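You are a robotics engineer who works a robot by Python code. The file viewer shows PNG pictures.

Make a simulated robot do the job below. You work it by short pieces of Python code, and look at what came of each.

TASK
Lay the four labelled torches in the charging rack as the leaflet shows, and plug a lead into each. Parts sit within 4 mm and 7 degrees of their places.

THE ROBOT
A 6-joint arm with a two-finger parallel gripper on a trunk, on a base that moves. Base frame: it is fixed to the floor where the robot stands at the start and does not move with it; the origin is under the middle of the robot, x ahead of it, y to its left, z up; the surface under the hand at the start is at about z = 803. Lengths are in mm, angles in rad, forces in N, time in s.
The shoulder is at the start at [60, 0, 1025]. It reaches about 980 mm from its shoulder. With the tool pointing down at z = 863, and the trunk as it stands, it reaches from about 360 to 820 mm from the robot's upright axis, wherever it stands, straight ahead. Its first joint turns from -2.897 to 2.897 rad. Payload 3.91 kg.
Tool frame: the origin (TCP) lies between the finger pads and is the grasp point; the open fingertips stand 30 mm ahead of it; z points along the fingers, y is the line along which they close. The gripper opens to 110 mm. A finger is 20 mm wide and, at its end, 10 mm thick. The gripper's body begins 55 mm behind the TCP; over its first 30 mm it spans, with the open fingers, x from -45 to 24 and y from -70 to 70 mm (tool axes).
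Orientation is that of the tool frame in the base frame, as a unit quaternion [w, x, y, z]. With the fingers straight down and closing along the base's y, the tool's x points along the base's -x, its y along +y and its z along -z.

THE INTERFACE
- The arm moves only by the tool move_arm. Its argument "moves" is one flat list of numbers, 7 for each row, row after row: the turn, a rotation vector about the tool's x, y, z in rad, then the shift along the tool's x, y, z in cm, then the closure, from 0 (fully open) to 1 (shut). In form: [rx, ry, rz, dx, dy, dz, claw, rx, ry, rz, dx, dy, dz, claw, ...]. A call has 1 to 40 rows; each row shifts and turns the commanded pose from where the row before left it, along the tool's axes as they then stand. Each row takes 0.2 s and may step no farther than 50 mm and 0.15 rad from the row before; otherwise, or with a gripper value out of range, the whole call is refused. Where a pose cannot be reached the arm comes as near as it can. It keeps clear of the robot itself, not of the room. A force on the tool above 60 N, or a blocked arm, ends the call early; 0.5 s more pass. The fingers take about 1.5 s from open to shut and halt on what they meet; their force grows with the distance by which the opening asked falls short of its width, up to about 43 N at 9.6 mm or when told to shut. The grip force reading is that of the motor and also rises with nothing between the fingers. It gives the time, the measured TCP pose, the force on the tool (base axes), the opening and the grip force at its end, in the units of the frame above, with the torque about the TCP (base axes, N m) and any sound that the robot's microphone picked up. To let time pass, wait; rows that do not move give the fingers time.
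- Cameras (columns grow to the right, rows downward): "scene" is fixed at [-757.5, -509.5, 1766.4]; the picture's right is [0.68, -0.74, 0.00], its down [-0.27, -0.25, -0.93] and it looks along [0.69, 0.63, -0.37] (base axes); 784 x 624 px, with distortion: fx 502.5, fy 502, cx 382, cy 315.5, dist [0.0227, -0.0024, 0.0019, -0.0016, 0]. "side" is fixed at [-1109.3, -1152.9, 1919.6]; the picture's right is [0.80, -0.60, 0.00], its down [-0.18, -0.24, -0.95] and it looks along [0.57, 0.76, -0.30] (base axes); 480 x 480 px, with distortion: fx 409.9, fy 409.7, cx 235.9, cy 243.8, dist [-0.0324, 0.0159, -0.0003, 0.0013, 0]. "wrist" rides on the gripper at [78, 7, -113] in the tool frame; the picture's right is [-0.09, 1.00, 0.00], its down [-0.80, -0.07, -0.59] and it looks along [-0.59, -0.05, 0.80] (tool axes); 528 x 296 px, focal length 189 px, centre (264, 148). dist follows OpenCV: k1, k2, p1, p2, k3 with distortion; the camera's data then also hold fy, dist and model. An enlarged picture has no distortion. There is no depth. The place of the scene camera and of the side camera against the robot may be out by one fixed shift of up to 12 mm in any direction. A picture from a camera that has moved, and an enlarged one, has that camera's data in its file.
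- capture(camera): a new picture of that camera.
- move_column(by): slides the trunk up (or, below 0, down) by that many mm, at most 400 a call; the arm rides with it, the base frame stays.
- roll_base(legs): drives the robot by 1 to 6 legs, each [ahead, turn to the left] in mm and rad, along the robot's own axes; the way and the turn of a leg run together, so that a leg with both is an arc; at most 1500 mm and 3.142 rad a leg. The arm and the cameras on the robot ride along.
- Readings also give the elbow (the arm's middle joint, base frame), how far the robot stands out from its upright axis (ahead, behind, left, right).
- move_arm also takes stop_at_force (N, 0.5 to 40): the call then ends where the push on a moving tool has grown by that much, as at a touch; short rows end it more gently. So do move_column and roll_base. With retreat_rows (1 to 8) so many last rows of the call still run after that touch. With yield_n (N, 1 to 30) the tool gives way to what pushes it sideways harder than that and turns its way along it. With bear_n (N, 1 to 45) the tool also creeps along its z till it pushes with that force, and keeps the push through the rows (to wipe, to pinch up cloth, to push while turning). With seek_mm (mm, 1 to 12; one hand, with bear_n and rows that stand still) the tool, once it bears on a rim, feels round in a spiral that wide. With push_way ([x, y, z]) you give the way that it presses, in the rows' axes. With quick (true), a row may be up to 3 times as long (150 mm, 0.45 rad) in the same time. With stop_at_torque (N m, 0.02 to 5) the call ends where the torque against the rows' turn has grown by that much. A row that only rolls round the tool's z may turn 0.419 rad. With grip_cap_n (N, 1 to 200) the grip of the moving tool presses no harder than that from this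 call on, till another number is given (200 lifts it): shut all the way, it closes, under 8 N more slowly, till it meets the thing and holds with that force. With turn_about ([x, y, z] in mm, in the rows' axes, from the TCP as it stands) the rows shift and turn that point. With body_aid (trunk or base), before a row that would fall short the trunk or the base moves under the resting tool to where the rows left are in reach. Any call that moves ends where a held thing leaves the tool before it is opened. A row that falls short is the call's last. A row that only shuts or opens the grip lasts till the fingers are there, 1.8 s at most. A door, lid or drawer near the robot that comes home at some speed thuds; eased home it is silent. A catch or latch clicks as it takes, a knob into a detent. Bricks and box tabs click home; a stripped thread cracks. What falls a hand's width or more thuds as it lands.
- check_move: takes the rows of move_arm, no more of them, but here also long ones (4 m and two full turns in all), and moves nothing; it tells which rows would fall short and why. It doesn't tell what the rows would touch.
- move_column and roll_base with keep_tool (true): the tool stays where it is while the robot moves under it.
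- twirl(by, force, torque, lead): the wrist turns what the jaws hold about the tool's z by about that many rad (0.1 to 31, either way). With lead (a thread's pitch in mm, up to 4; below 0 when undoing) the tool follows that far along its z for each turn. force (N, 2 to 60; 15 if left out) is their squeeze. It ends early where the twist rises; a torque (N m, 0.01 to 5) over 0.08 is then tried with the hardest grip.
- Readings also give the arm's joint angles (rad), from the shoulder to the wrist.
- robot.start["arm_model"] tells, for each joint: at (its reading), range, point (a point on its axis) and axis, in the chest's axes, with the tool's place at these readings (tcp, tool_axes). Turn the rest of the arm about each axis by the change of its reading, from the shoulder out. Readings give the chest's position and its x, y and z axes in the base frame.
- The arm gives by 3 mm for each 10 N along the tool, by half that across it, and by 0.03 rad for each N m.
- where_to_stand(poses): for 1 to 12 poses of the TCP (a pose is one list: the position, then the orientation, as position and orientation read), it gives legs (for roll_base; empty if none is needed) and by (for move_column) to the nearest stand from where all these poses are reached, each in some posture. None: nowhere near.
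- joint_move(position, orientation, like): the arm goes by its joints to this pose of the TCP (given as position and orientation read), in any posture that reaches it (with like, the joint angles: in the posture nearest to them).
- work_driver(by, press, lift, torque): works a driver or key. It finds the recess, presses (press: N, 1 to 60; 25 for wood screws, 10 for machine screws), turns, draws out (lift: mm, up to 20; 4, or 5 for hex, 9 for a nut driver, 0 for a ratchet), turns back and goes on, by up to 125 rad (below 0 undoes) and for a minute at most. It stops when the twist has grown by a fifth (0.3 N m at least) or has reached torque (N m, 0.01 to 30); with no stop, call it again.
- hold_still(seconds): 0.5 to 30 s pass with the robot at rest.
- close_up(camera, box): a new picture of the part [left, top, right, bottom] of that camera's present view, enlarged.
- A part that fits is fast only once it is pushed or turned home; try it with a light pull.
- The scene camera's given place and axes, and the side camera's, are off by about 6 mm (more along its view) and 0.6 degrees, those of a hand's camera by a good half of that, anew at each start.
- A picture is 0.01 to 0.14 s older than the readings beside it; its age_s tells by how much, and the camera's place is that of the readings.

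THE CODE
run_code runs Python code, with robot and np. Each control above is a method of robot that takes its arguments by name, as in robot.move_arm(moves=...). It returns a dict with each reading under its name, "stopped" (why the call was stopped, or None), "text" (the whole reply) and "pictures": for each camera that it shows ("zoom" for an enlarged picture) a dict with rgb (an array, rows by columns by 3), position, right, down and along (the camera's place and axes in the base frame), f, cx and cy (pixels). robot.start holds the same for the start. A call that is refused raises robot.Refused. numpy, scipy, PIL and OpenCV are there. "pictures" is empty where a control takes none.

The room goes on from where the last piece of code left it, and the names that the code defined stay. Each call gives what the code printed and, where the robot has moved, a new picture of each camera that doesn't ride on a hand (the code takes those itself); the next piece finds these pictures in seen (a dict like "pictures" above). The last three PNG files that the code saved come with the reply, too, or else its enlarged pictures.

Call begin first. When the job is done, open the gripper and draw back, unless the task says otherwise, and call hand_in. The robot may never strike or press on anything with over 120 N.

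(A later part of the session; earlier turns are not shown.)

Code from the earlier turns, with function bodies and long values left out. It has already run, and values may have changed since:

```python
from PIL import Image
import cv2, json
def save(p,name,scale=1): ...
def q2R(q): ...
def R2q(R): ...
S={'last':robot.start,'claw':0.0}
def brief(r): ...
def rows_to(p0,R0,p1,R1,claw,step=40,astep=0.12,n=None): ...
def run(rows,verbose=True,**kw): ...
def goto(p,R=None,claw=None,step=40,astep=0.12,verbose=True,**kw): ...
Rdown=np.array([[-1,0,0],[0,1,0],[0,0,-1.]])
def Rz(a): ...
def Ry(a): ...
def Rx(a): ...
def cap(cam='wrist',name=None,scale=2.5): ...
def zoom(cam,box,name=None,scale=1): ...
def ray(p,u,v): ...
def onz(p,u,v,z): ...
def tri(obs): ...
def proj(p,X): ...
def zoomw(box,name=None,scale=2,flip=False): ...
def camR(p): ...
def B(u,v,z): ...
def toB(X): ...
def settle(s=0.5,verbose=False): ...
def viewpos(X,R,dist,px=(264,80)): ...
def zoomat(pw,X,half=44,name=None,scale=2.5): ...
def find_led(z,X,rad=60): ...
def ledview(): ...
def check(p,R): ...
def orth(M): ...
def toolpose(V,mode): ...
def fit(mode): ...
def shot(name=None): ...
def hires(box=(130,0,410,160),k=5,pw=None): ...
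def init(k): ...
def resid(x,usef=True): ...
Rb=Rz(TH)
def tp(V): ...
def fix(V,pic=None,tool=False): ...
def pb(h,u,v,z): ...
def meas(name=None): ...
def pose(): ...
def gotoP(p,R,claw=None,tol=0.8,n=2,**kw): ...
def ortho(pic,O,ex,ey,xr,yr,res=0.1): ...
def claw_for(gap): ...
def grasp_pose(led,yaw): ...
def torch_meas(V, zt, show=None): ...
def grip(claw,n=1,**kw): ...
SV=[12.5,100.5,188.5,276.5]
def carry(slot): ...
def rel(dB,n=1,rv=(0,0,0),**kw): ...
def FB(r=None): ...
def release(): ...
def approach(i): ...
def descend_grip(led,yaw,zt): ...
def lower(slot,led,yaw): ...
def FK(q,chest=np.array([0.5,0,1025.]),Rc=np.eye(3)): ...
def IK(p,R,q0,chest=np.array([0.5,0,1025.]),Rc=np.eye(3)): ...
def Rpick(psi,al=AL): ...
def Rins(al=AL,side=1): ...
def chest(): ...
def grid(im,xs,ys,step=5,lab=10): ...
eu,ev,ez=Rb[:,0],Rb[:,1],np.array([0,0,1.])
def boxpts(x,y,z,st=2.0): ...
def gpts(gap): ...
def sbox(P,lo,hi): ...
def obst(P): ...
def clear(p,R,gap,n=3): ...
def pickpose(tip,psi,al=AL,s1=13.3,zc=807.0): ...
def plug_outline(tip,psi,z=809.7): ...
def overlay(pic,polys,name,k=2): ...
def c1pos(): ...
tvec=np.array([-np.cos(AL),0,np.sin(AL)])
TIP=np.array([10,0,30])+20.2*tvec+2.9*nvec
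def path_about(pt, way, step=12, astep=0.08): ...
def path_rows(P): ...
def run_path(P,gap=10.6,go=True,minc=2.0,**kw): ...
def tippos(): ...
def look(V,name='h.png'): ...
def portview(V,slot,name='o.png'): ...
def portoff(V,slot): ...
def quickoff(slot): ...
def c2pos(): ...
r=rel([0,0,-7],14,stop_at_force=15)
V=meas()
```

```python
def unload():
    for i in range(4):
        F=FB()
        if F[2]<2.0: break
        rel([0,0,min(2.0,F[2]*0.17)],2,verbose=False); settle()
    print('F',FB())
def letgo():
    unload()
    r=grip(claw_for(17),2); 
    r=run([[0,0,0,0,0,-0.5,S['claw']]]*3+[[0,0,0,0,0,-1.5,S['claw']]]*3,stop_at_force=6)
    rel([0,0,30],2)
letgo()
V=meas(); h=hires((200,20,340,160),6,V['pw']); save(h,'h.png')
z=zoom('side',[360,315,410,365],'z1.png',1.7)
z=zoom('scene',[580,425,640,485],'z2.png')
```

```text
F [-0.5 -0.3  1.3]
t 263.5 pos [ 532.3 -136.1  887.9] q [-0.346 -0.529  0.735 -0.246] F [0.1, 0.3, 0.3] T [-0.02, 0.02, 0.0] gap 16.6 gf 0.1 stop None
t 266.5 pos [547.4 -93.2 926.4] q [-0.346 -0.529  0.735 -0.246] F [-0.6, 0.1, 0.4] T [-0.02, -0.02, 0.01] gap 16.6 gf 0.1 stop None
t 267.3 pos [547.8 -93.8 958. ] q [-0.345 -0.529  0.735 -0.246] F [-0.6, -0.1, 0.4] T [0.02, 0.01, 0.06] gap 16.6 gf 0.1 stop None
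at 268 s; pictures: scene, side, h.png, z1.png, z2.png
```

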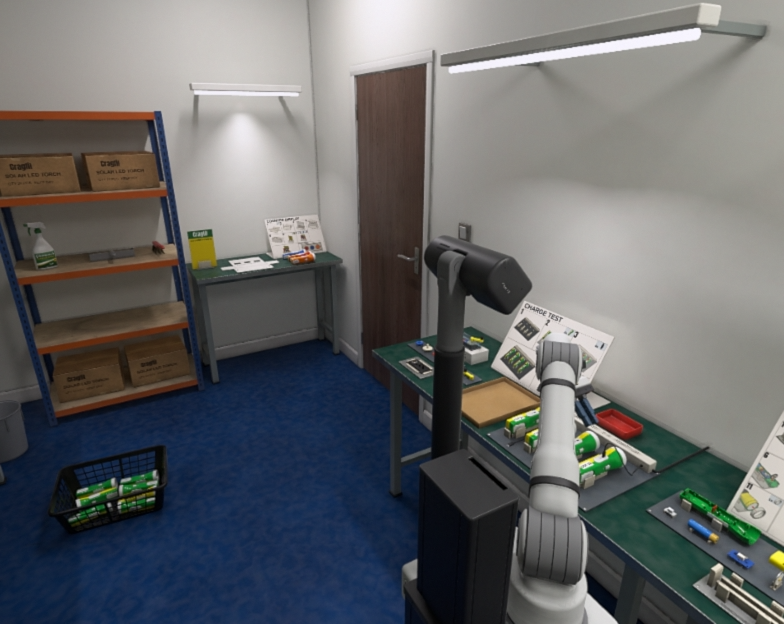

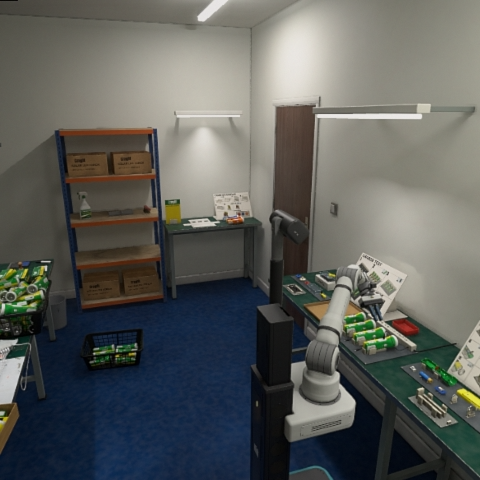

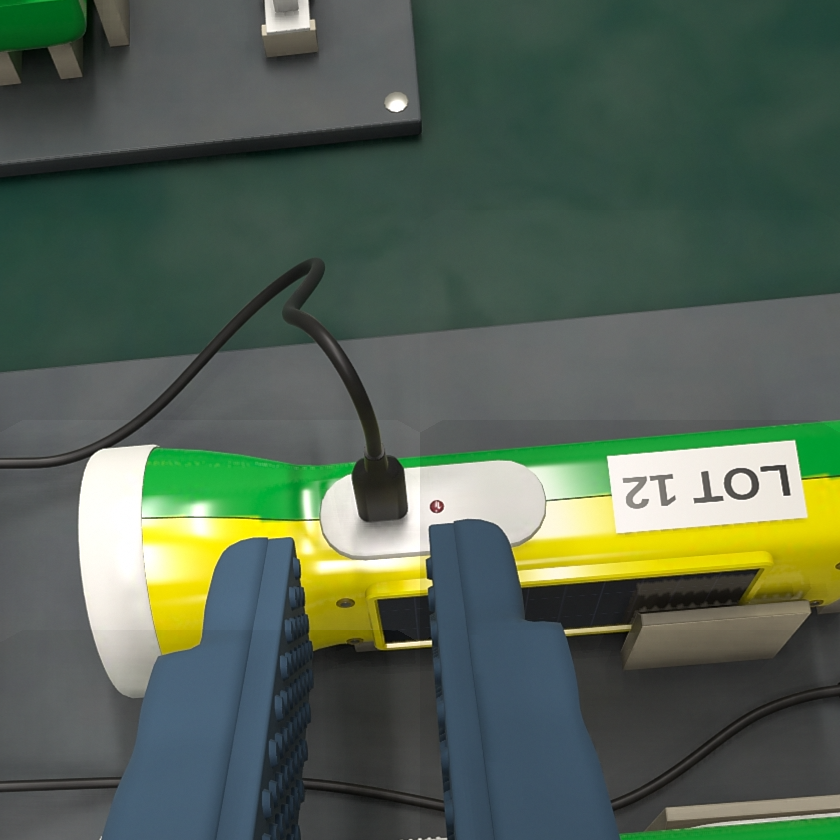

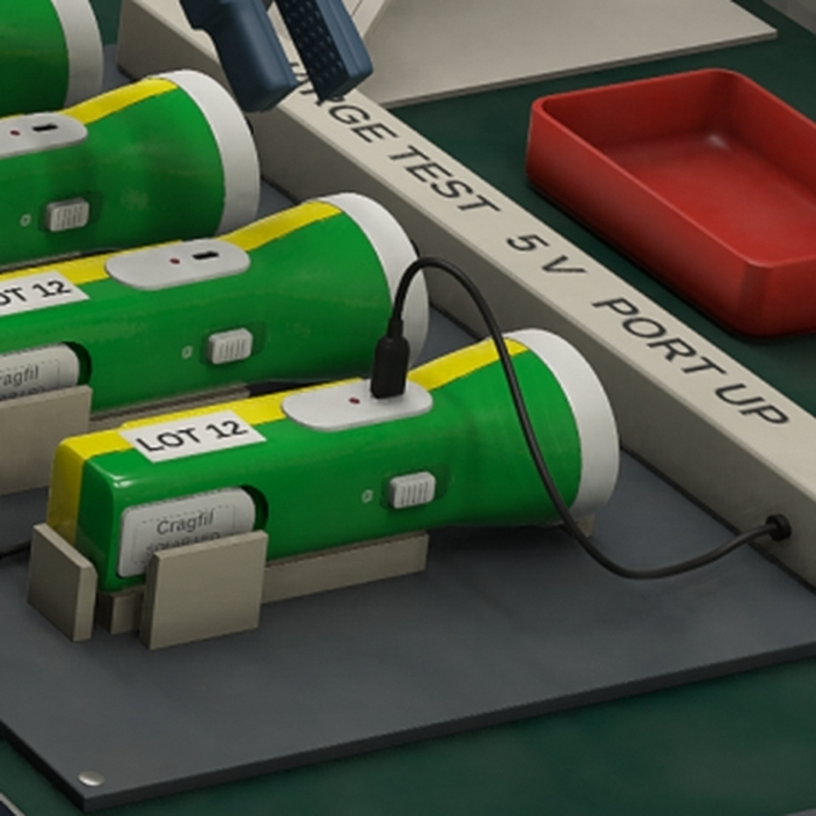

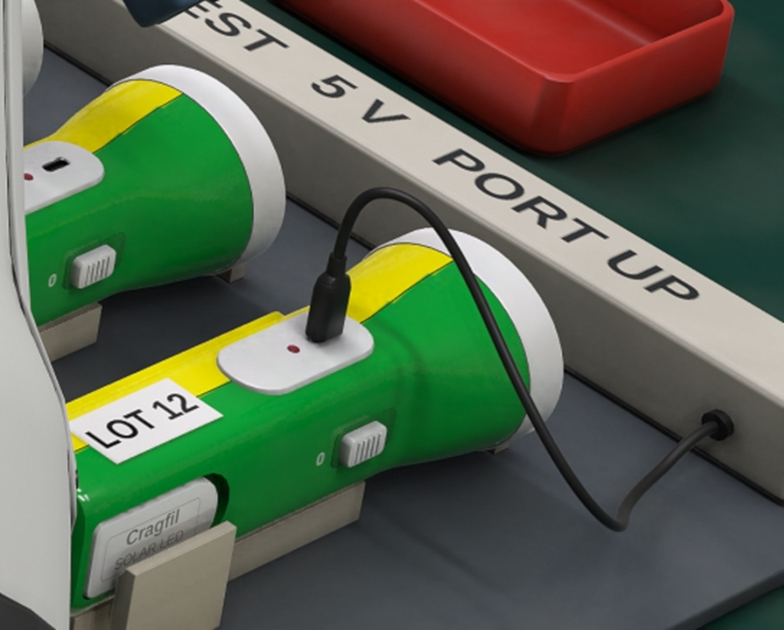

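```python
PLUGGED=[0]
_obst0=obst
def obst(P):
    o=_obst0(P)
    for k in PLUGGED: o[f'lead{k}']=sbox(P,(540,SV[k]-35,860),(585,SV[k]+4,915))
    return o
def Rvert(psi): return Rb@Rz(psi+np.pi)@Rdown
def plugview(u,v,name='o.png'):
    V=gotoP(B(u-25,v,880),Rvert(0),claw_for(30),tol=2.5,n=1)
    h=V['h']=hires((215,10,305,110),6,V['pw'])
    im,xs,ys=ortho(fix(V,h),[0,0,809.7],eu,ev,(u-25,u+35),(v-15,v+15),0.05)
    return V,im,xs,ys
def fitplug(im,xs,ys,tip,psi,name='o.png'):
    g=cv2.GaussianBlur(im.astype(np.float32).mean(2),(0,0),2); gx=cv2.Sobel(g,cv2.CV_32F,1,0,ksize=5); gy=cv2.Sobel(g,cv2.CV_32F,0,1,ksize=5)
    from scipy.ndimage import map_coordinates as mc
    E=[(a,s*5.3,0,1) for a in np.linspace(8,20.5,14) for s in(1,-1)]+[(a,s*4.1,0,1) for a in np.linspace(1,5.5,5) for s in(1,-1)]+[(a,s*2.0,0,1) for a in np.linspace(27,31,5) for s in(1,-1)]+[(0,b,1,0) for b in np.linspace(-3,3,12)]+[(6.25,b,1,0) for b in np.linspace(-3,3,12)]
    E=np.array(E)
    def score(u,v,ps):
        c,s_=np.cos(ps),np.sin(ps); X=u+E[:,0]*c-E[:,1]*s_; Y=v+E[:,0]*s_+E[:,1]*c; co=[(Y-ys[0])/0.05,(X-xs[0])/0.05]
        nx=E[:,2]*c-E[:,3]*s_; ny=E[:,2]*s_+E[:,3]*c
        return np.sqrt(np.abs(mc(gx,co,order=1)*nx+mc(gy,co,order=1)*ny)).sum()
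    best=(tip[0],tip[1],psi)
    for du,dp,n in [(4,0.12,17),(0.6,0.02,9)]:
        c=[(score(best[0]+a,best[1]+b-15*e,best[2]+e),best[0]+a,best[1]+b-15*e,best[2]+e) for a in np.linspace(-du,du,n) for b in np.linspace(-du,du,n) for e in np.linspace(-dp,dp,n)]
        best=max(c)[1:]
    o=grid(im,xs,ys); P=np.array([toB(x) for x in plug_outline(best[:2],best[2])])
    cv2.polylines(o,[np.round(np.c_[(P[:,0]-xs[0])/0.05,(P[:,1]-ys[0])/0.05]).astype(np.int32)],True,(255,0,0),1); Image.fromarray(o).save(name)
    print('plug tip',np.round(best[:2],2),'psi',round(best[2],3)); return np.array(best[:2]),best[2]
P=path_about(np.zeros(3),[(B(470,70,980),Rb@Rz(2.3)@Rdown),(B(400,50,940),Rvert(0))],step=25,astep=0.1); r=run_path(P,17)
V,im,xs,ys=plugview(421,45); tip,psi=fitplug(im,xs,ys,(407.2,44.3),0.06)
```

```text
min clearance (50.1, 'finger', 'lead0') 21
every row is in reach
t 272.5 pos [392.5 -79.7 940.2] q [-0.003  0.987 -0.163  0.001] F [-0.4, -0.2, 0.9] T [-0.01, 0.03, -0.01] gap 16.6 gf 0.1 stop None
at [396.5  45.3 880.4] err [-0.5 -0.3 -0.4] [-0.0003  0.001   0.0056] F [1.0, -0.2, -0.2] gap 29.4 j [-0.703, 0.452, 0.0, 2.08, 0.002, 0.613, -2.45]
plug tip [406.35  43.88] psi 0.065
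at 275 s; pictures: scene, side, o.png
```

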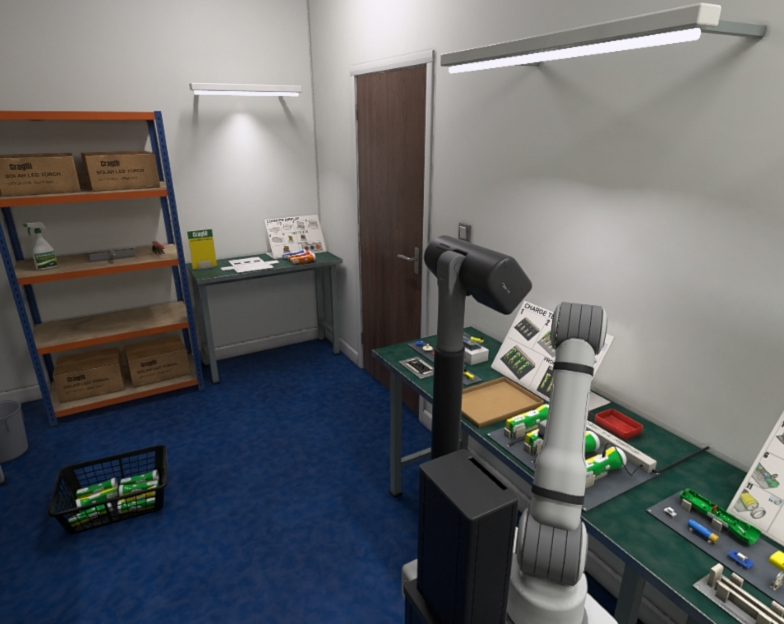

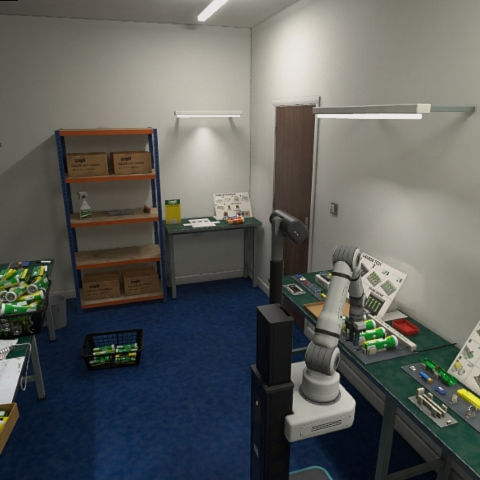

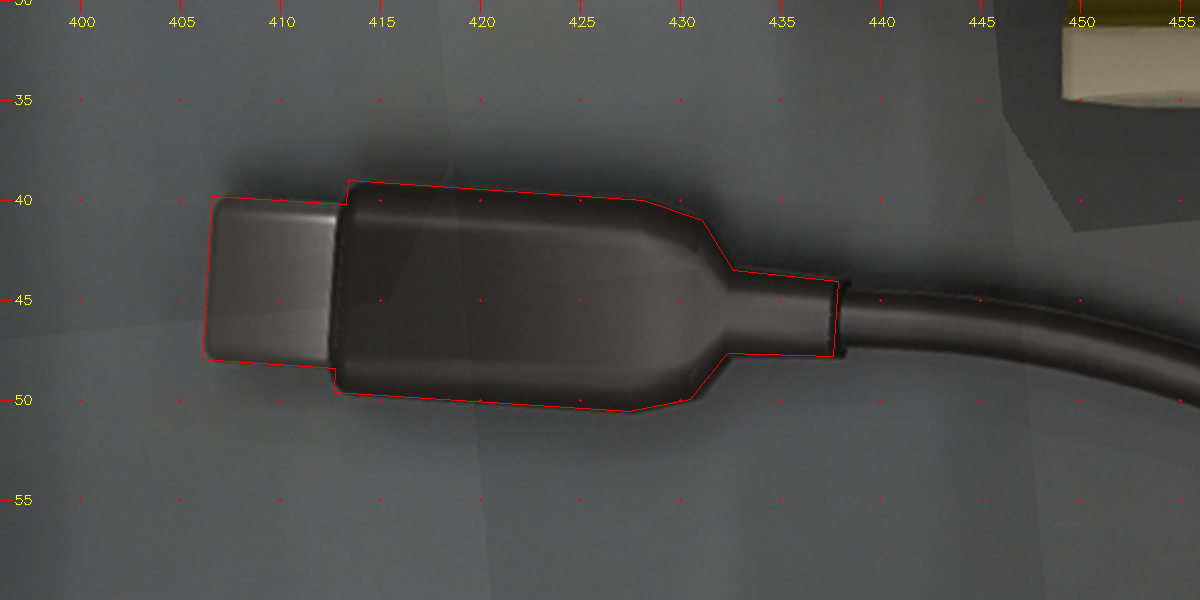

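```python
def shiftplug(tip,psi,tip1,psi1):
    def gp(t,ps,z): return B(t[0]+12.5*np.cos(ps),t[1]+12.5*np.sin(ps),z)
    R=Rvert(psi); print(clear(gp(tip,psi,836.6),R,20),clear(gp(tip1,psi1,836.6),Rvert(psi1),20))
    assert clear(gp(tip,psi,836.6),R,20)[0][0]>1.5
    V=gotoP(gp(tip,psi,850),R,claw_for(20),step=15,tol=1.0,n=1)
    r=goto(gp(tip,psi,833.5),R,step=1.5,stop_at_force=2.5,verbose=False); meas(); z0=toB(pose()[0])[2]; print('touch',np.round(toB(pose()[0]),1),FB())
    assert z0<838.5
    rel([0,0,0.6],verbose=False)
    r=grip(1.0,2,grip_cap_n=15); assert 8.5<r['finger_gap']<11.5
    meas(); p0=toB(pose()[0]); d=toB(gp(tip1,psi1,0)-gp(tip,psi,0))
    rel([0,0,2.5],verbose=False)
    rel([d[0],d[1],0],5,rv=(0,0,-(psi1-psi)),stop_at_force=5,verbose=False); meas(); print('moved',np.round(toB(pose()[0])-p0,1),FB())
    r=rel([0,0,-5],5,stop_at_force=2.5,verbose=False)
    r=grip(claw_for(20),2,verbose=False)
    rel([0,0,35],3,verbose=False)
shiftplug(tip,psi,(402.5,56.7),0.0)
V,im,xs,ys=plugview(418,56.5); tip,psi=fitplug(im,xs,ys,(402.5,56.5),0.0)
print(clear(*pickpose(tip,psi),17,5))
h=hires((190,0,340,130),4,V['pw']); save(h,'h.png')
```

```text
[(4.4, 'finger', 'stop0'), (10.1, 'finger', 'torch0'), (19.4, 'finger', 'torch1')] [(12.2, 'finger', 'stop1'), (12.5, 'finger', 'stop0'), (15.8, 'finger', 'torch0')]
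at [417.1  45.2 850. ] err [ 1.7 -0.6 -0. ] [ 0.0043 -0.0007  0.0018] F [-0.3, 0.4, -0.5] gap 20.0 j [-0.679, 0.539, 0.0, 2.039, -0.007, 0.567, -2.531]
touch [418.5  44.2 836. ] [0.4 0.6 0.6]
t 282.8 pos [411.6 -91.7 837.5] q [-0.002  0.992 -0.127 -0.001] F [-1.0, 0.5, 0.0] T [-0.01, -0.04, -0.01] gap 9.9 gf 15.7 stop None
moved [-3.5 13.8  1.7] [-0.1 -0.2 -0. ]
at [393.3  56.9 879.1] err [-0.3 -0.4  0.9] [-0.0003  0.0005 -0.0014] F [0.1, 0.1, 0.5] gap 30.0 j [-0.73, 0.459, 0.0, 2.068, 0.002, 0.614, -2.417]
plug tip [405.15  57.42] psi -0.005
[(0.9, 'finger', 'guide1'), (1.1, 'finger', 'guide0'), (1.5, 'finger', 'torch1'), (2.4, 'finger', 'torch0'), (3.5, 'rail', 'torch0')]
at 291 s; pictures: scene, side, o.png, h.png
```

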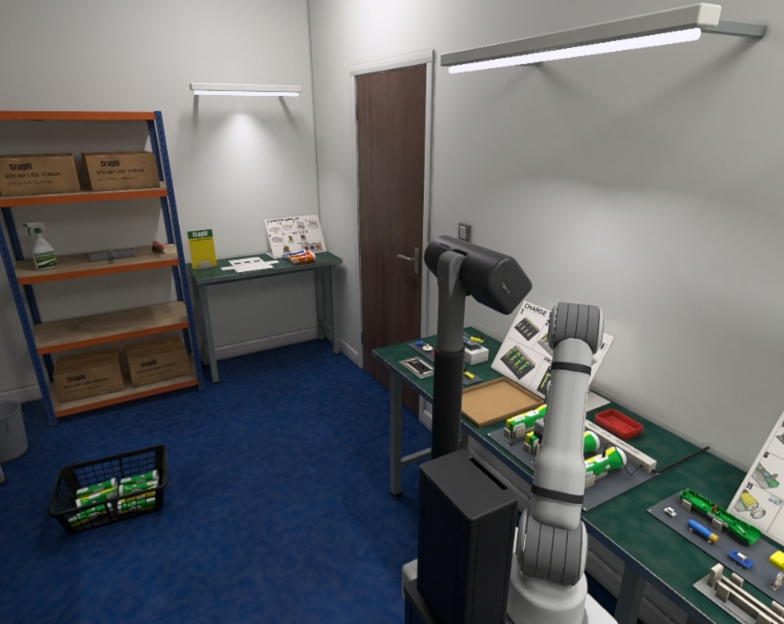

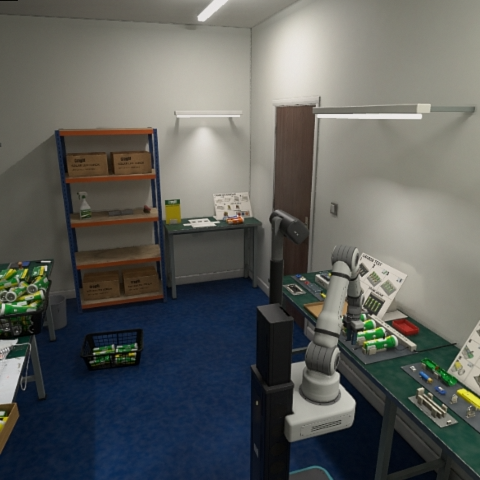

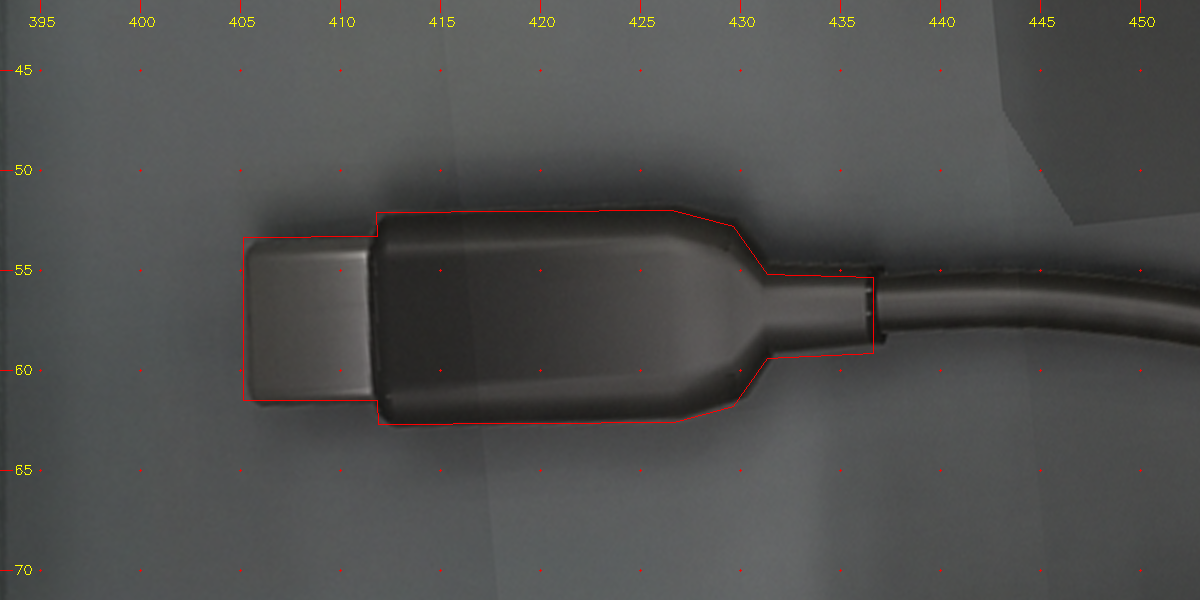

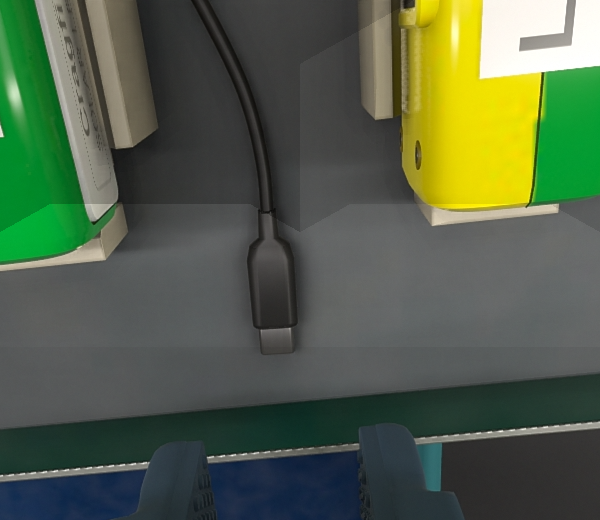

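```python
def plugpic(V,tip,psi,name='h.png'):
    h=V['h']=hires((220,85,310,145),6,V['pw']); overlay(fix(V,h),[plug_outline(tip,psi)],name)
def pick_approach(tip,psi,gap=16):
    g,R=pickpose(tip,psi,s1=13.5); C1=np.array([10,0,30.]); c=g+R@C1
    p0,R0=pose(); S['claw']=claw_for(gap)
    P=path_about(C1,[(c+B(-8,0,75),R0),(c+B(-8,0,70),R)],step=20,astep=0.1); r=run_path(P,gap); assert r is not None
    gotoP(g+B(-3,0,62),R,n=1)
    P=path_about(C1,[(c+B(-1,0,12),R)],step=5); r=run_path(P,gap,minc=1.0,stop_at_force=3); assert r is not None and not r['stopped']
    V=gotoP(g+B(0,0,10),R,n=1,tol=0.9); plugpic(V,tip,psi,'h0.png')
    return g,R
tip=np.array([405.3,57.5]); psi=-0.012
g,R=pick_approach(tip,psi)
```

```text
min clearance (26.8, 'cam', 'lead0') 9
every row is in reach
t 292.8 pos [424.2 -83.6 907.6] q [-0.061  0.926 -0.156 -0.337] F [0.0, 0.0, 0.5] T [0.0, -0.04, 0.0] gap 16.4 gf 0.0 stop None
at [434.3  57.9 897.6] err [-0.2 -0.8  0.9] [-0.0049  0.0006  0.0041] F [-0.5, 0.3, 0.1] gap 16.4 j [-0.534, 0.764, 0.0, 1.578, 0.346, 1.431, -2.766]
min clearance (3.3, 'finger', 'torch1') 10
every row is in reach
t 297.5 pos [431.3 -85.1 848.4] q [-0.055  0.926 -0.159 -0.337] F [-0.3, -0.3, -0.8] T [0.01, 0.01, 0.0] gap 16.4 gf 0.1 stop None
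at [437.8  56.8 846.7] err [-0.6  0.3 -0.3] [-0.0048  0.0012  0.004 ] F [-0.6, -0.6, 0.8] gap 16.4 j [-0.531, 0.855, 0.0, 1.567, 0.347, 1.358, -2.796]
at 299 s; pictures: scene, side, h0.png
```

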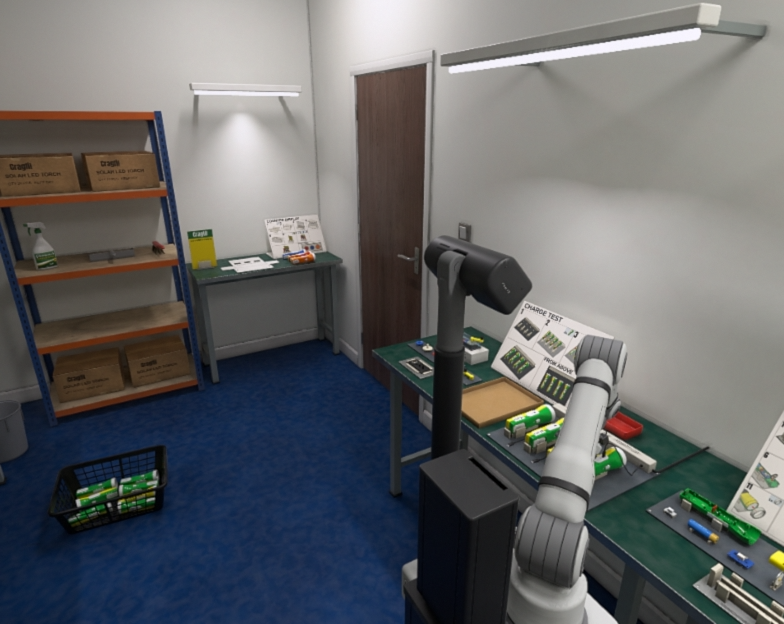

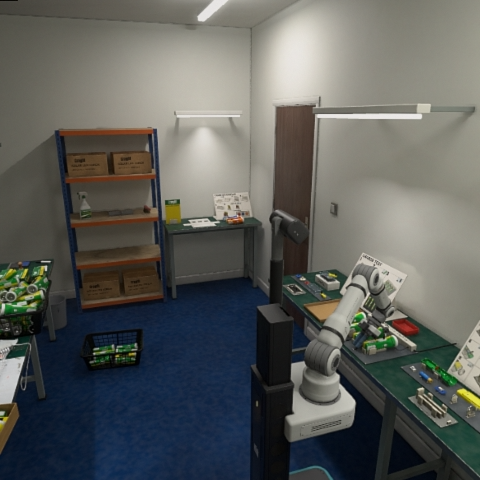

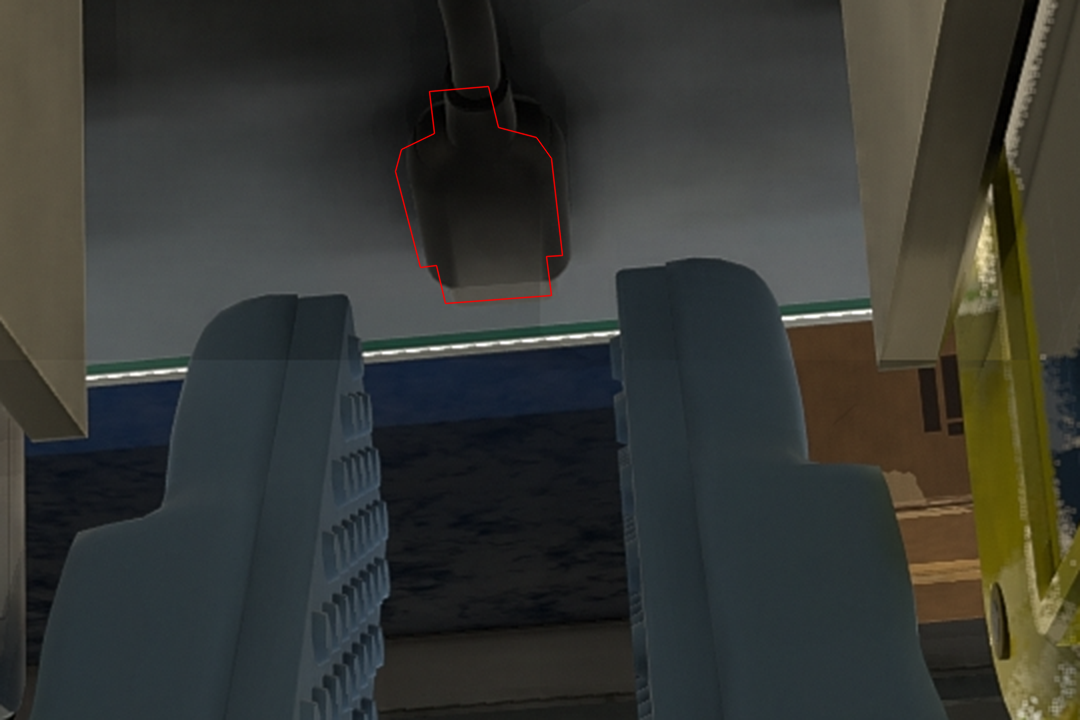

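```python
tip=np.array([405.3,57.1]); psi=-0.028
def touchdown(tip,psi):
    g,R=pickpose(tip,psi,s1=13.5)
    r=goto(g+B(0,0,-3),R,step=1.2,stop_at_force=2.5)
    V=meas(); print('C1',c1pos(),FB(),S['last']['ft_torque']); plugpic(V,tip,psi); return V
V=touchdown(tip,psi)
```

```text
t 302.2 pos [432.6 -86.7 835.9] q [-0.063  0.926 -0.16  -0.338] F [-1.7, 0.3, 1.2] T [0.03, -0.03, 0.02] gap 16.4 gf 0.0 stop stopped in row 12: the force on the tool changed by as much as was asked; the commanded pose now lies on the row's line, as far along as the tool got
C1 [425.3  56.1 806.8] [-1.3  0.1  0.8] [0.05, -0.03, 0.0]
at 303 s; pictures: scene, side, h.png
```

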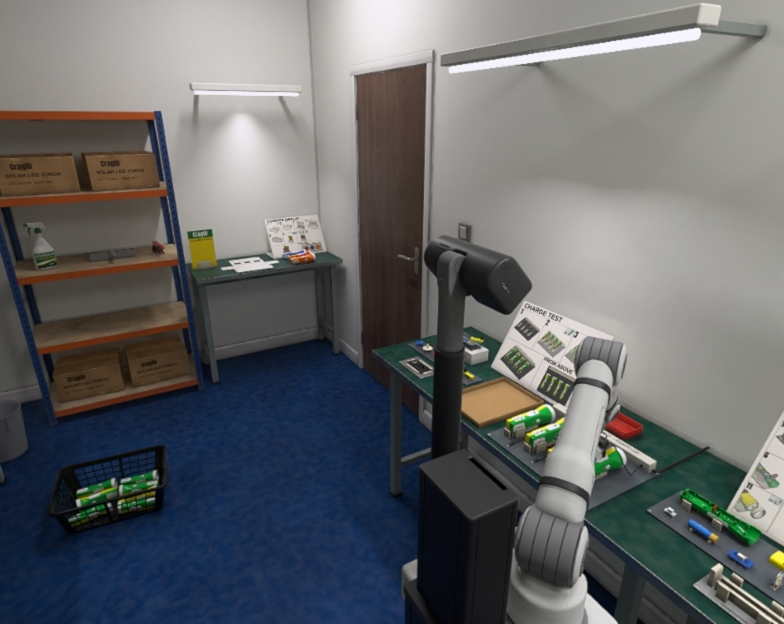

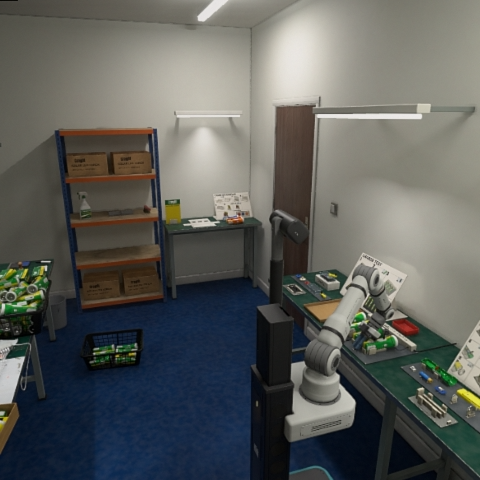

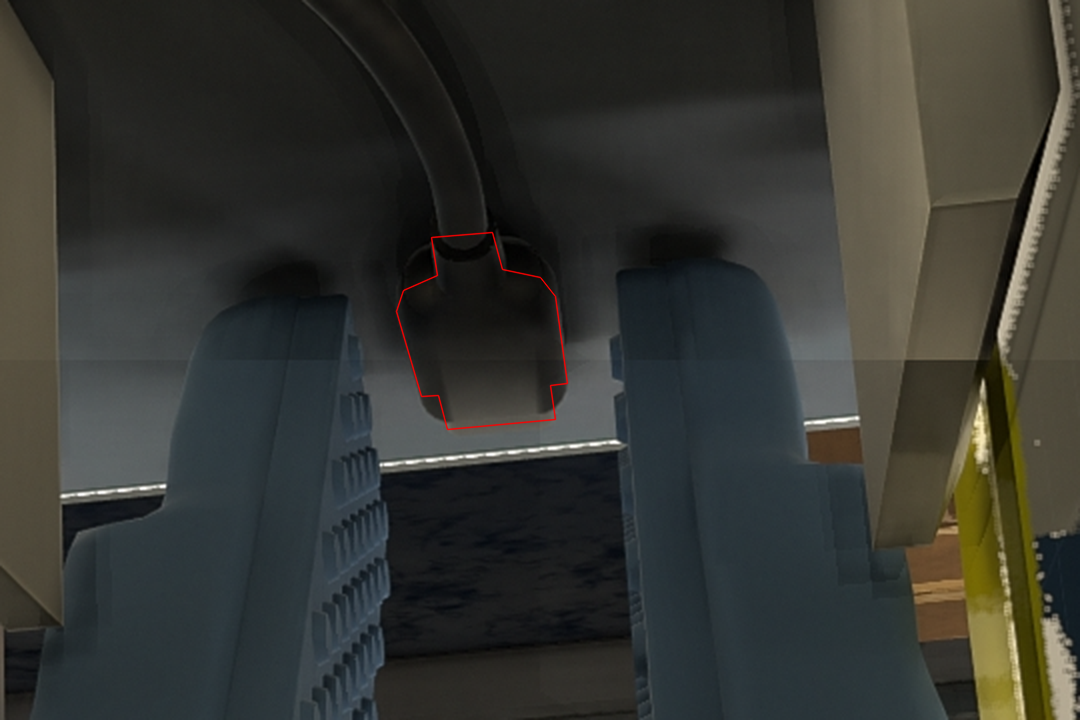

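```python
r=grip(claw_for(12.3),2); V=meas(); print(c1pos(),FB())
r=rel([0.2,0.2,-2.5],5,stop_at_force=2.5); V=meas(); print(c1pos(),FB()); plugpic(V,tip,psi,'h0.png')
```

```text
t 303.7 pos [432.7 -86.5 835.7] q [-0.06   0.926 -0.164 -0.336] F [-0.1, 0.3, -0.6] T [0.01, 0.0, 0.02] gap 12.2 gf 0.0 stop None
[425.5  56.3 806.5] [-0.1 -0.   0.3]
t 305.4 pos [431.8 -86.  836.2] q [-0.059  0.925 -0.163 -0.337] F [-0.9, 0.1, 2.3] T [0.05, 0.01, 0.01] gap 12.2 gf 0.1 stop stopped in row 3: the force on the tool changed by as much as was asked; the commanded pose now lies on the row's line, as far along as the tool got
[424.4  56.7 806.6] [-0.7  0.2  2.1]
at 306 s; pictures: scene, side, h0.png
```

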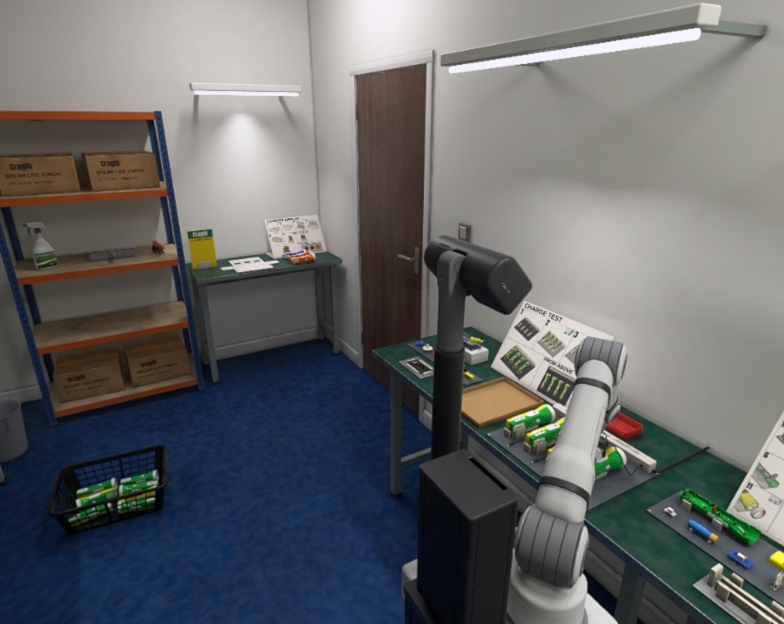

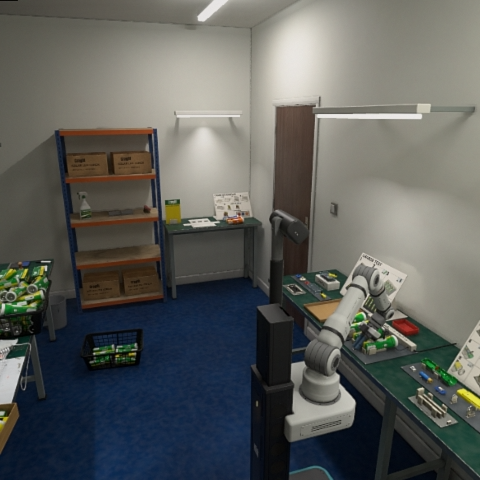

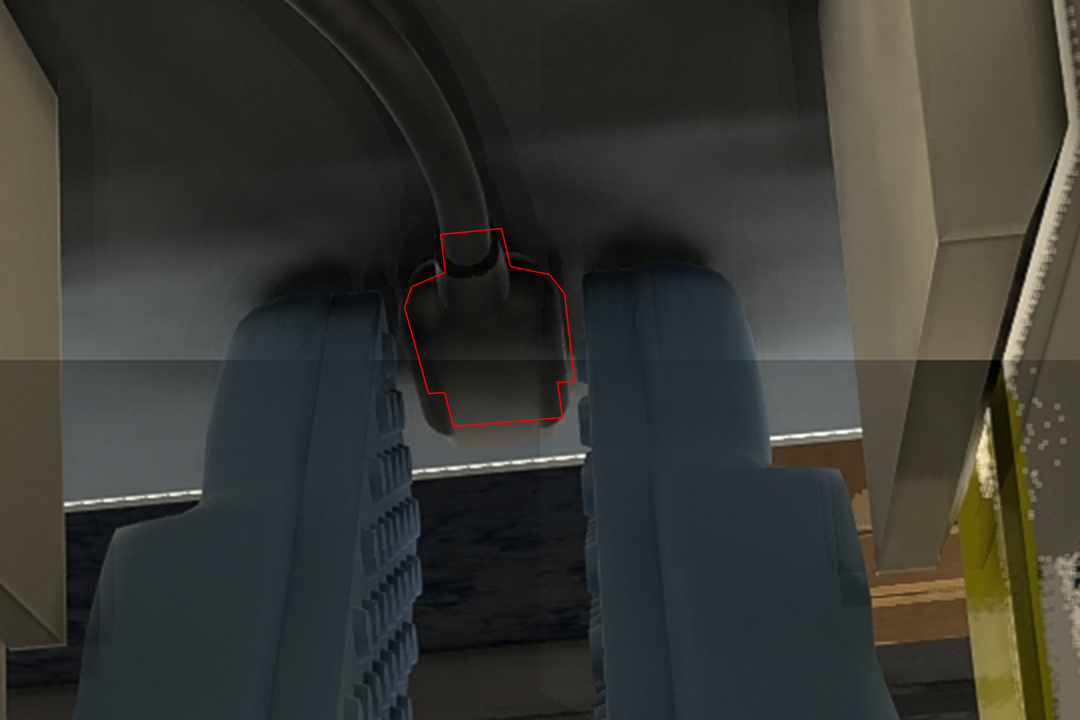

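```python
def gripplug(d=(-0.5,0,0.4)):
    rel(d,verbose=False); V=meas(); print(c1pos(),FB())
    r=grip(1.0,2,grip_cap_n=35); V=meas(); print(c1pos(),FB())
    rel([0,0,12],4,stop_at_force=4); V=meas(); print(c1pos(),FB())
    h=V['h']=hires((220,85,310,145),6,V['pw']); f=fix(V,h,tool=True)
    O=np.array([[0,4.1],[6.7,4.1],[6.7,5.3],[21.5,5.3],[24.5,4.5],[26.2,2.1],[31.5,1.9]]); O=np.r_[O,O[::-1]*[1,-1]]
    overlay(f,[np.array([TIP-a*tvec+[0,b,0] for a,b in O])],'h.png'); return V
V=gripplug()
```

```text
[423.7  56.  807.4] [ 0.1 -0.4 -0.3]
t 307.8 pos [430.7 -86.  836.3] q [-0.059  0.926 -0.163 -0.336] F [-0.6, -1.0, 0.9] T [-0.04, 0.01, 0.01] gap 9.3 gf 34.9 stop None
[423.9  56.  807.2] [-0.5 -0.2  0.8]
t 309.6 pos [431.9 -85.7 848. ] q [-0.057  0.926 -0.162 -0.336] F [1.0, -0.1, -0.9] T [0.01, -0.02, 0.01] gap 9.3 gf 35.3 stop None
[424.2  57.  818.7] [ 0.4  0.2 -0.4]
at 310 s; pictures: scene, side, h.png
```

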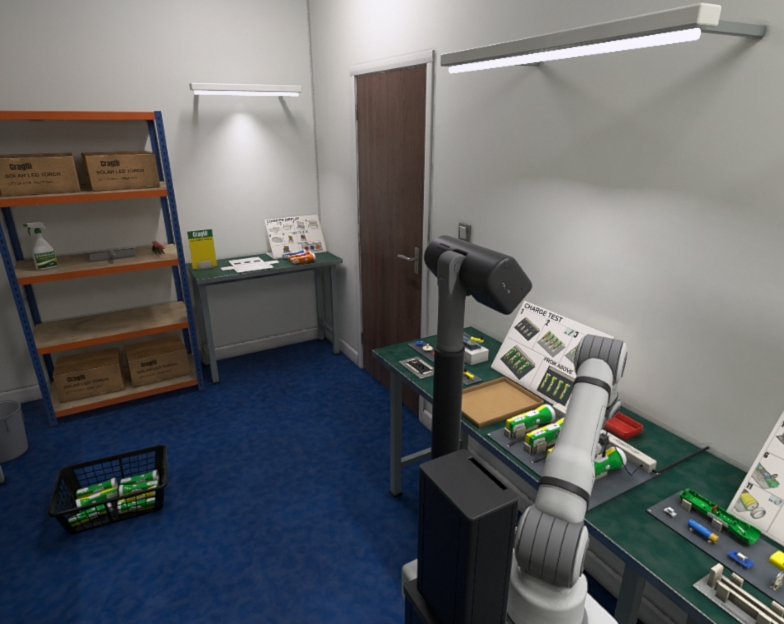

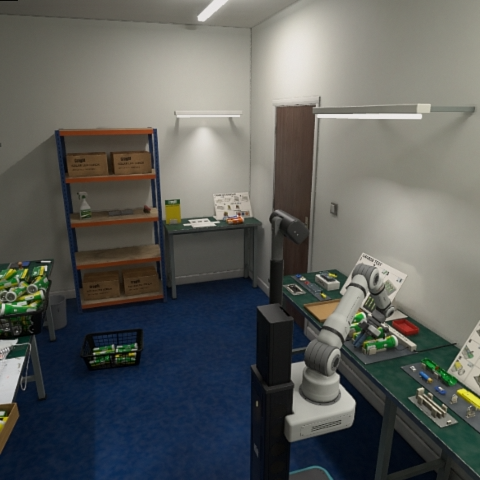

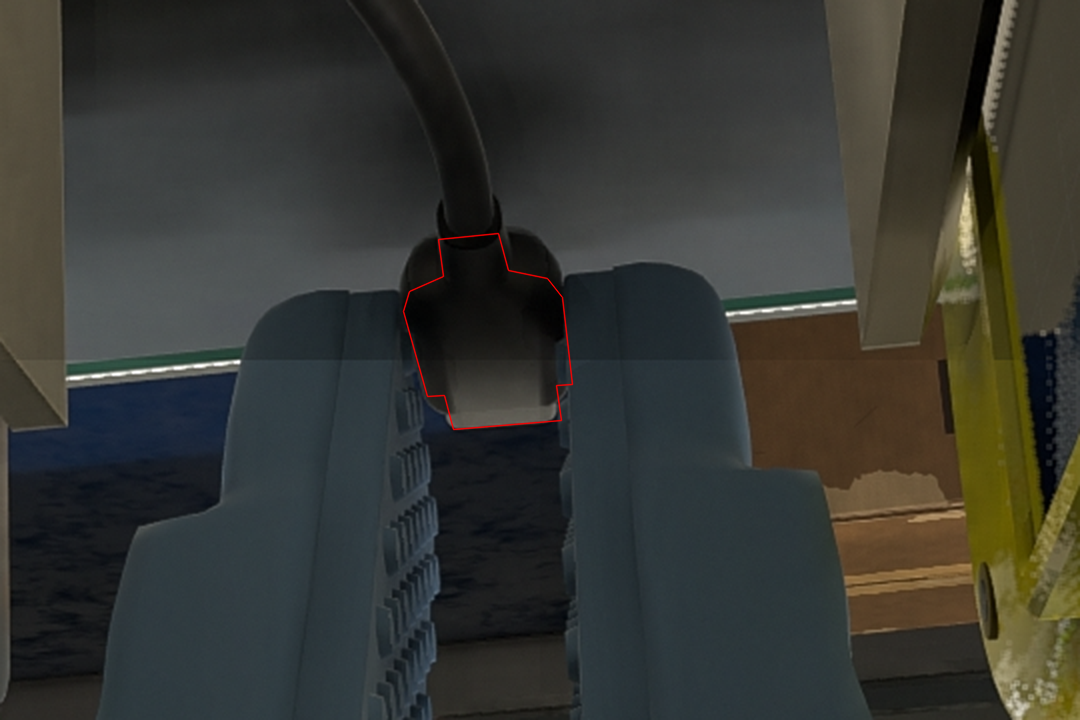

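```python
def inhand(V,name='h.png'):
    h=V['h']=hires((220,85,310,145),6,V['pw']); f=fix(V,h,tool=True)
    O=np.array([[0,4.1],[6.7,4.1],[6.7,5.3],[21.5,5.3],[24.5,4.5],[26.2,2.1],[31.5,1.9]]); O=np.r_[O,O[::-1]*[1,-1]]
    overlay(f,[np.array([TIP-a*tvec+[0,b,0] for a,b in O])],name)
r=rel([0,0,-14],12,stop_at_force=2.0); V=meas(); print(c1pos(),FB())
r=grip(claw_for(13),2); V=meas(); inhand(V,'h0.png')
r=rel([0,0,-3],6,stop_at_force=2.5); V=meas(); print(c1pos(),FB()); inhand(V,'h1.png')
```

```text
t 313.1 pos [431.4 -85.5 836.2] q [-0.058  0.926 -0.162 -0.336] F [-0.4, -0.4, 0.5] T [0.02, 0.0, -0.02] gap 9.3 gf 35.1 stop stopped in row 12: the force on the tool changed by as much as was asked; the commanded pose now lies on the row's line, as far along as the tool got
[424.2  56.4 806.9] [-0.3  0.2  1.3]
t 314.4 pos [431.7 -86.9 837.2] q [-0.058  0.926 -0.162 -0.336] F [0.6, -0.7, 0.1] T [0.02, -0.01, -0.04] gap 13.7 gf 0.1 stop None
t 316.3 pos [431.4 -85.3 834.8] q [-0.06   0.925 -0.163 -0.338] F [-0.4, 0.2, 1.6] T [0.03, 0.01, -0.02] gap 13.7 gf 0.0 stop stopped in row 4: the force on the tool changed by as much as was asked; the commanded pose now lies on the row's line, as far along as the tool got
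[423.8  56.8 805.9] [-0.6 -0.5  1. ]
at 317 s; pictures: scene, side, h0.png, h1.png
```

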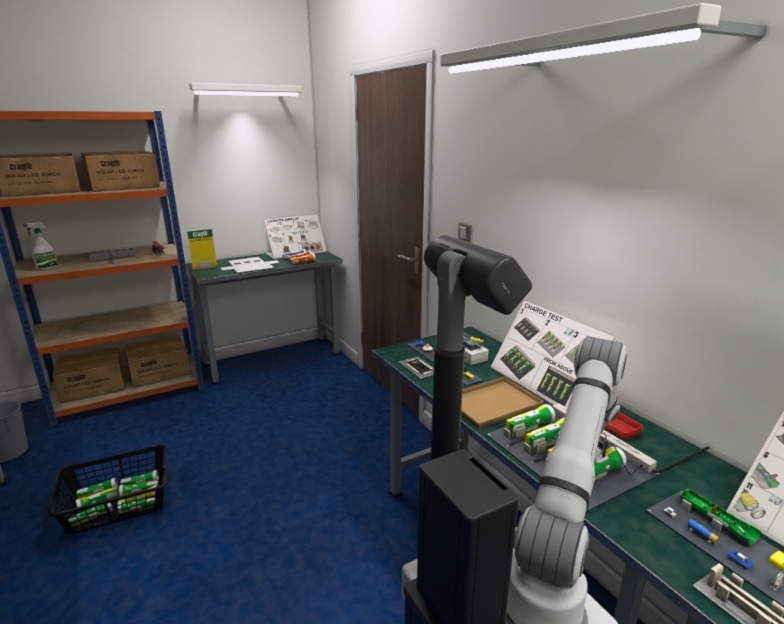

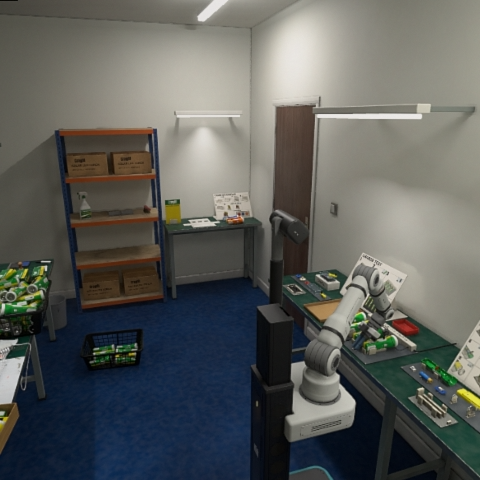

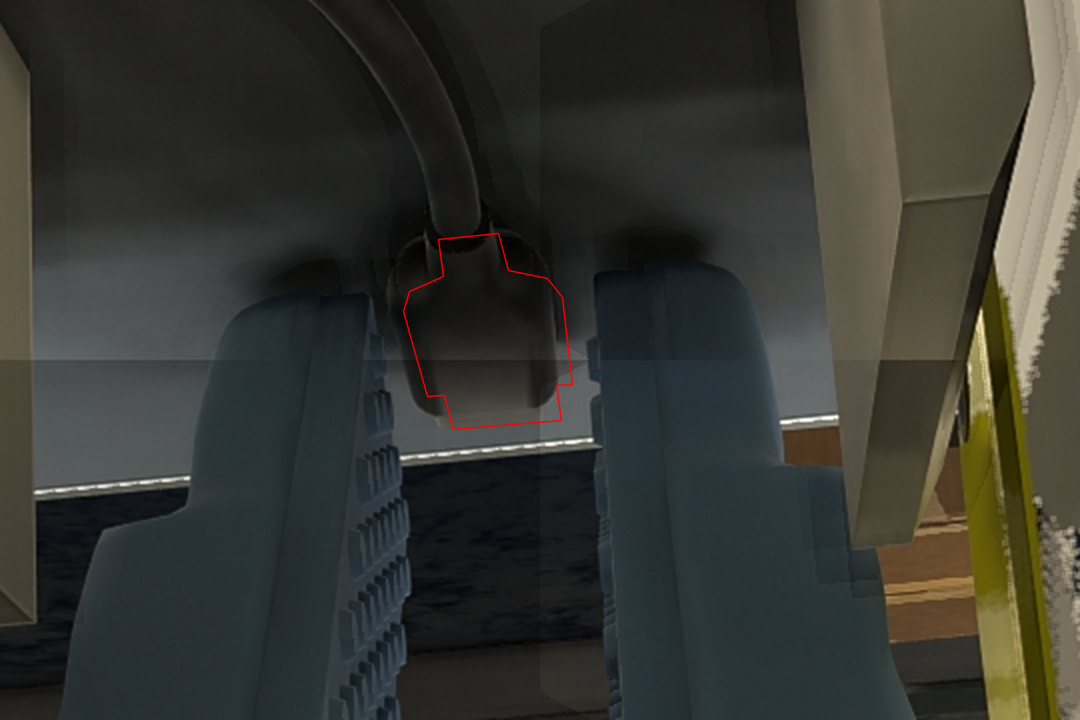

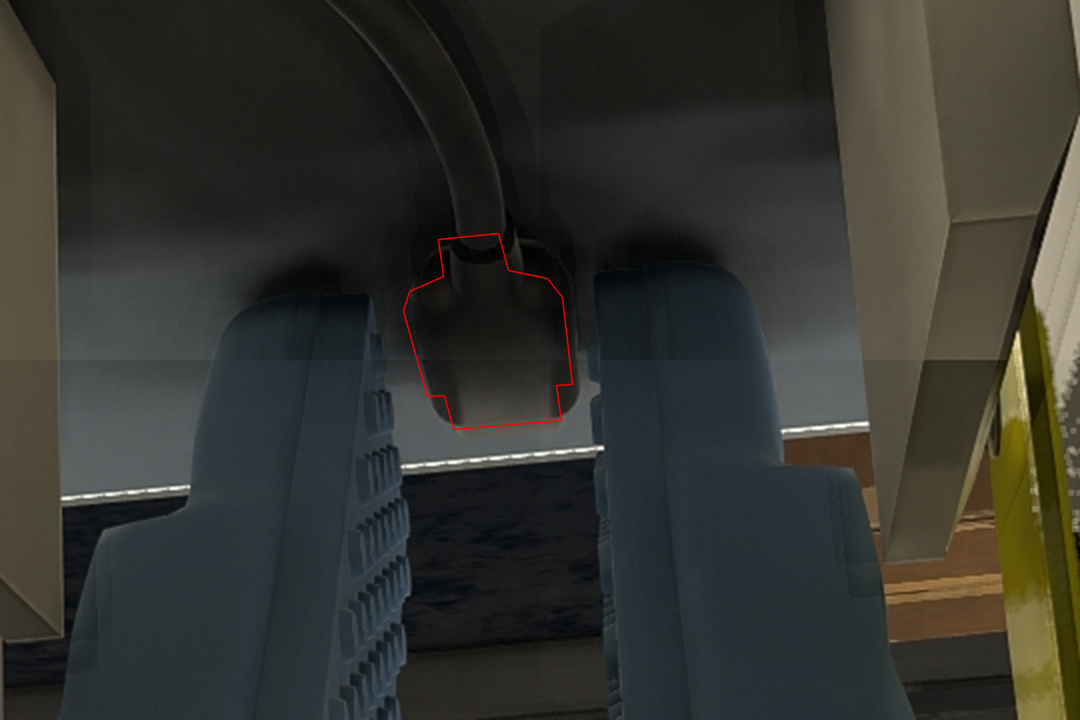

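```python
r=rel([1.3,-0.4,0],2); V=meas(); print(c1pos(),FB()); inhand(V,'h0.png')
if FB()[2]<0.5:
    r=rel([0,0,-2],4,stop_at_force=2.0); V=meas(); print(c1pos(),FB()); inhand(V,'h0.png')
r=grip(1.0,2,grip_cap_n=35); V=meas(); print(c1pos(),FB())
rel([0,0,12],4,stop_at_force=6); V=meas(); print(c1pos(),FB()); inhand(V,'h1.png')
```

```text
t 317.4 pos [431.6 -86.4 835.4] q [-0.059  0.926 -0.163 -0.336] F [-1.6, -0.1, 1.5] T [0.02, -0.06, 0.03] gap 13.7 gf 0.1 stop None
[424.8  56.4 806.3] [-1.6  0.5  2.2]
t 318.9 pos [431.8 -86.5 835.2] q [-0.06   0.926 -0.163 -0.336] F [0.0, -0.5, 0.5] T [0.0, 0.02, -0.01] gap 9.5 gf 34.2 stop None
[425.   56.5 806.1] [-0.5 -0.   1.2]
t 320.6 pos [431.9 -86.5 847.1] q [-0.06   0.926 -0.164 -0.334] F [0.2, -0.1, 0.5] T [-0.02, -0.02, 0.01] gap 9.6 gf 34.0 stop None
[425.7  56.  817.8] [ 0.3  0.1 -0.1]
at 321 s; pictures: scene, side, h0.png, h1.png
```

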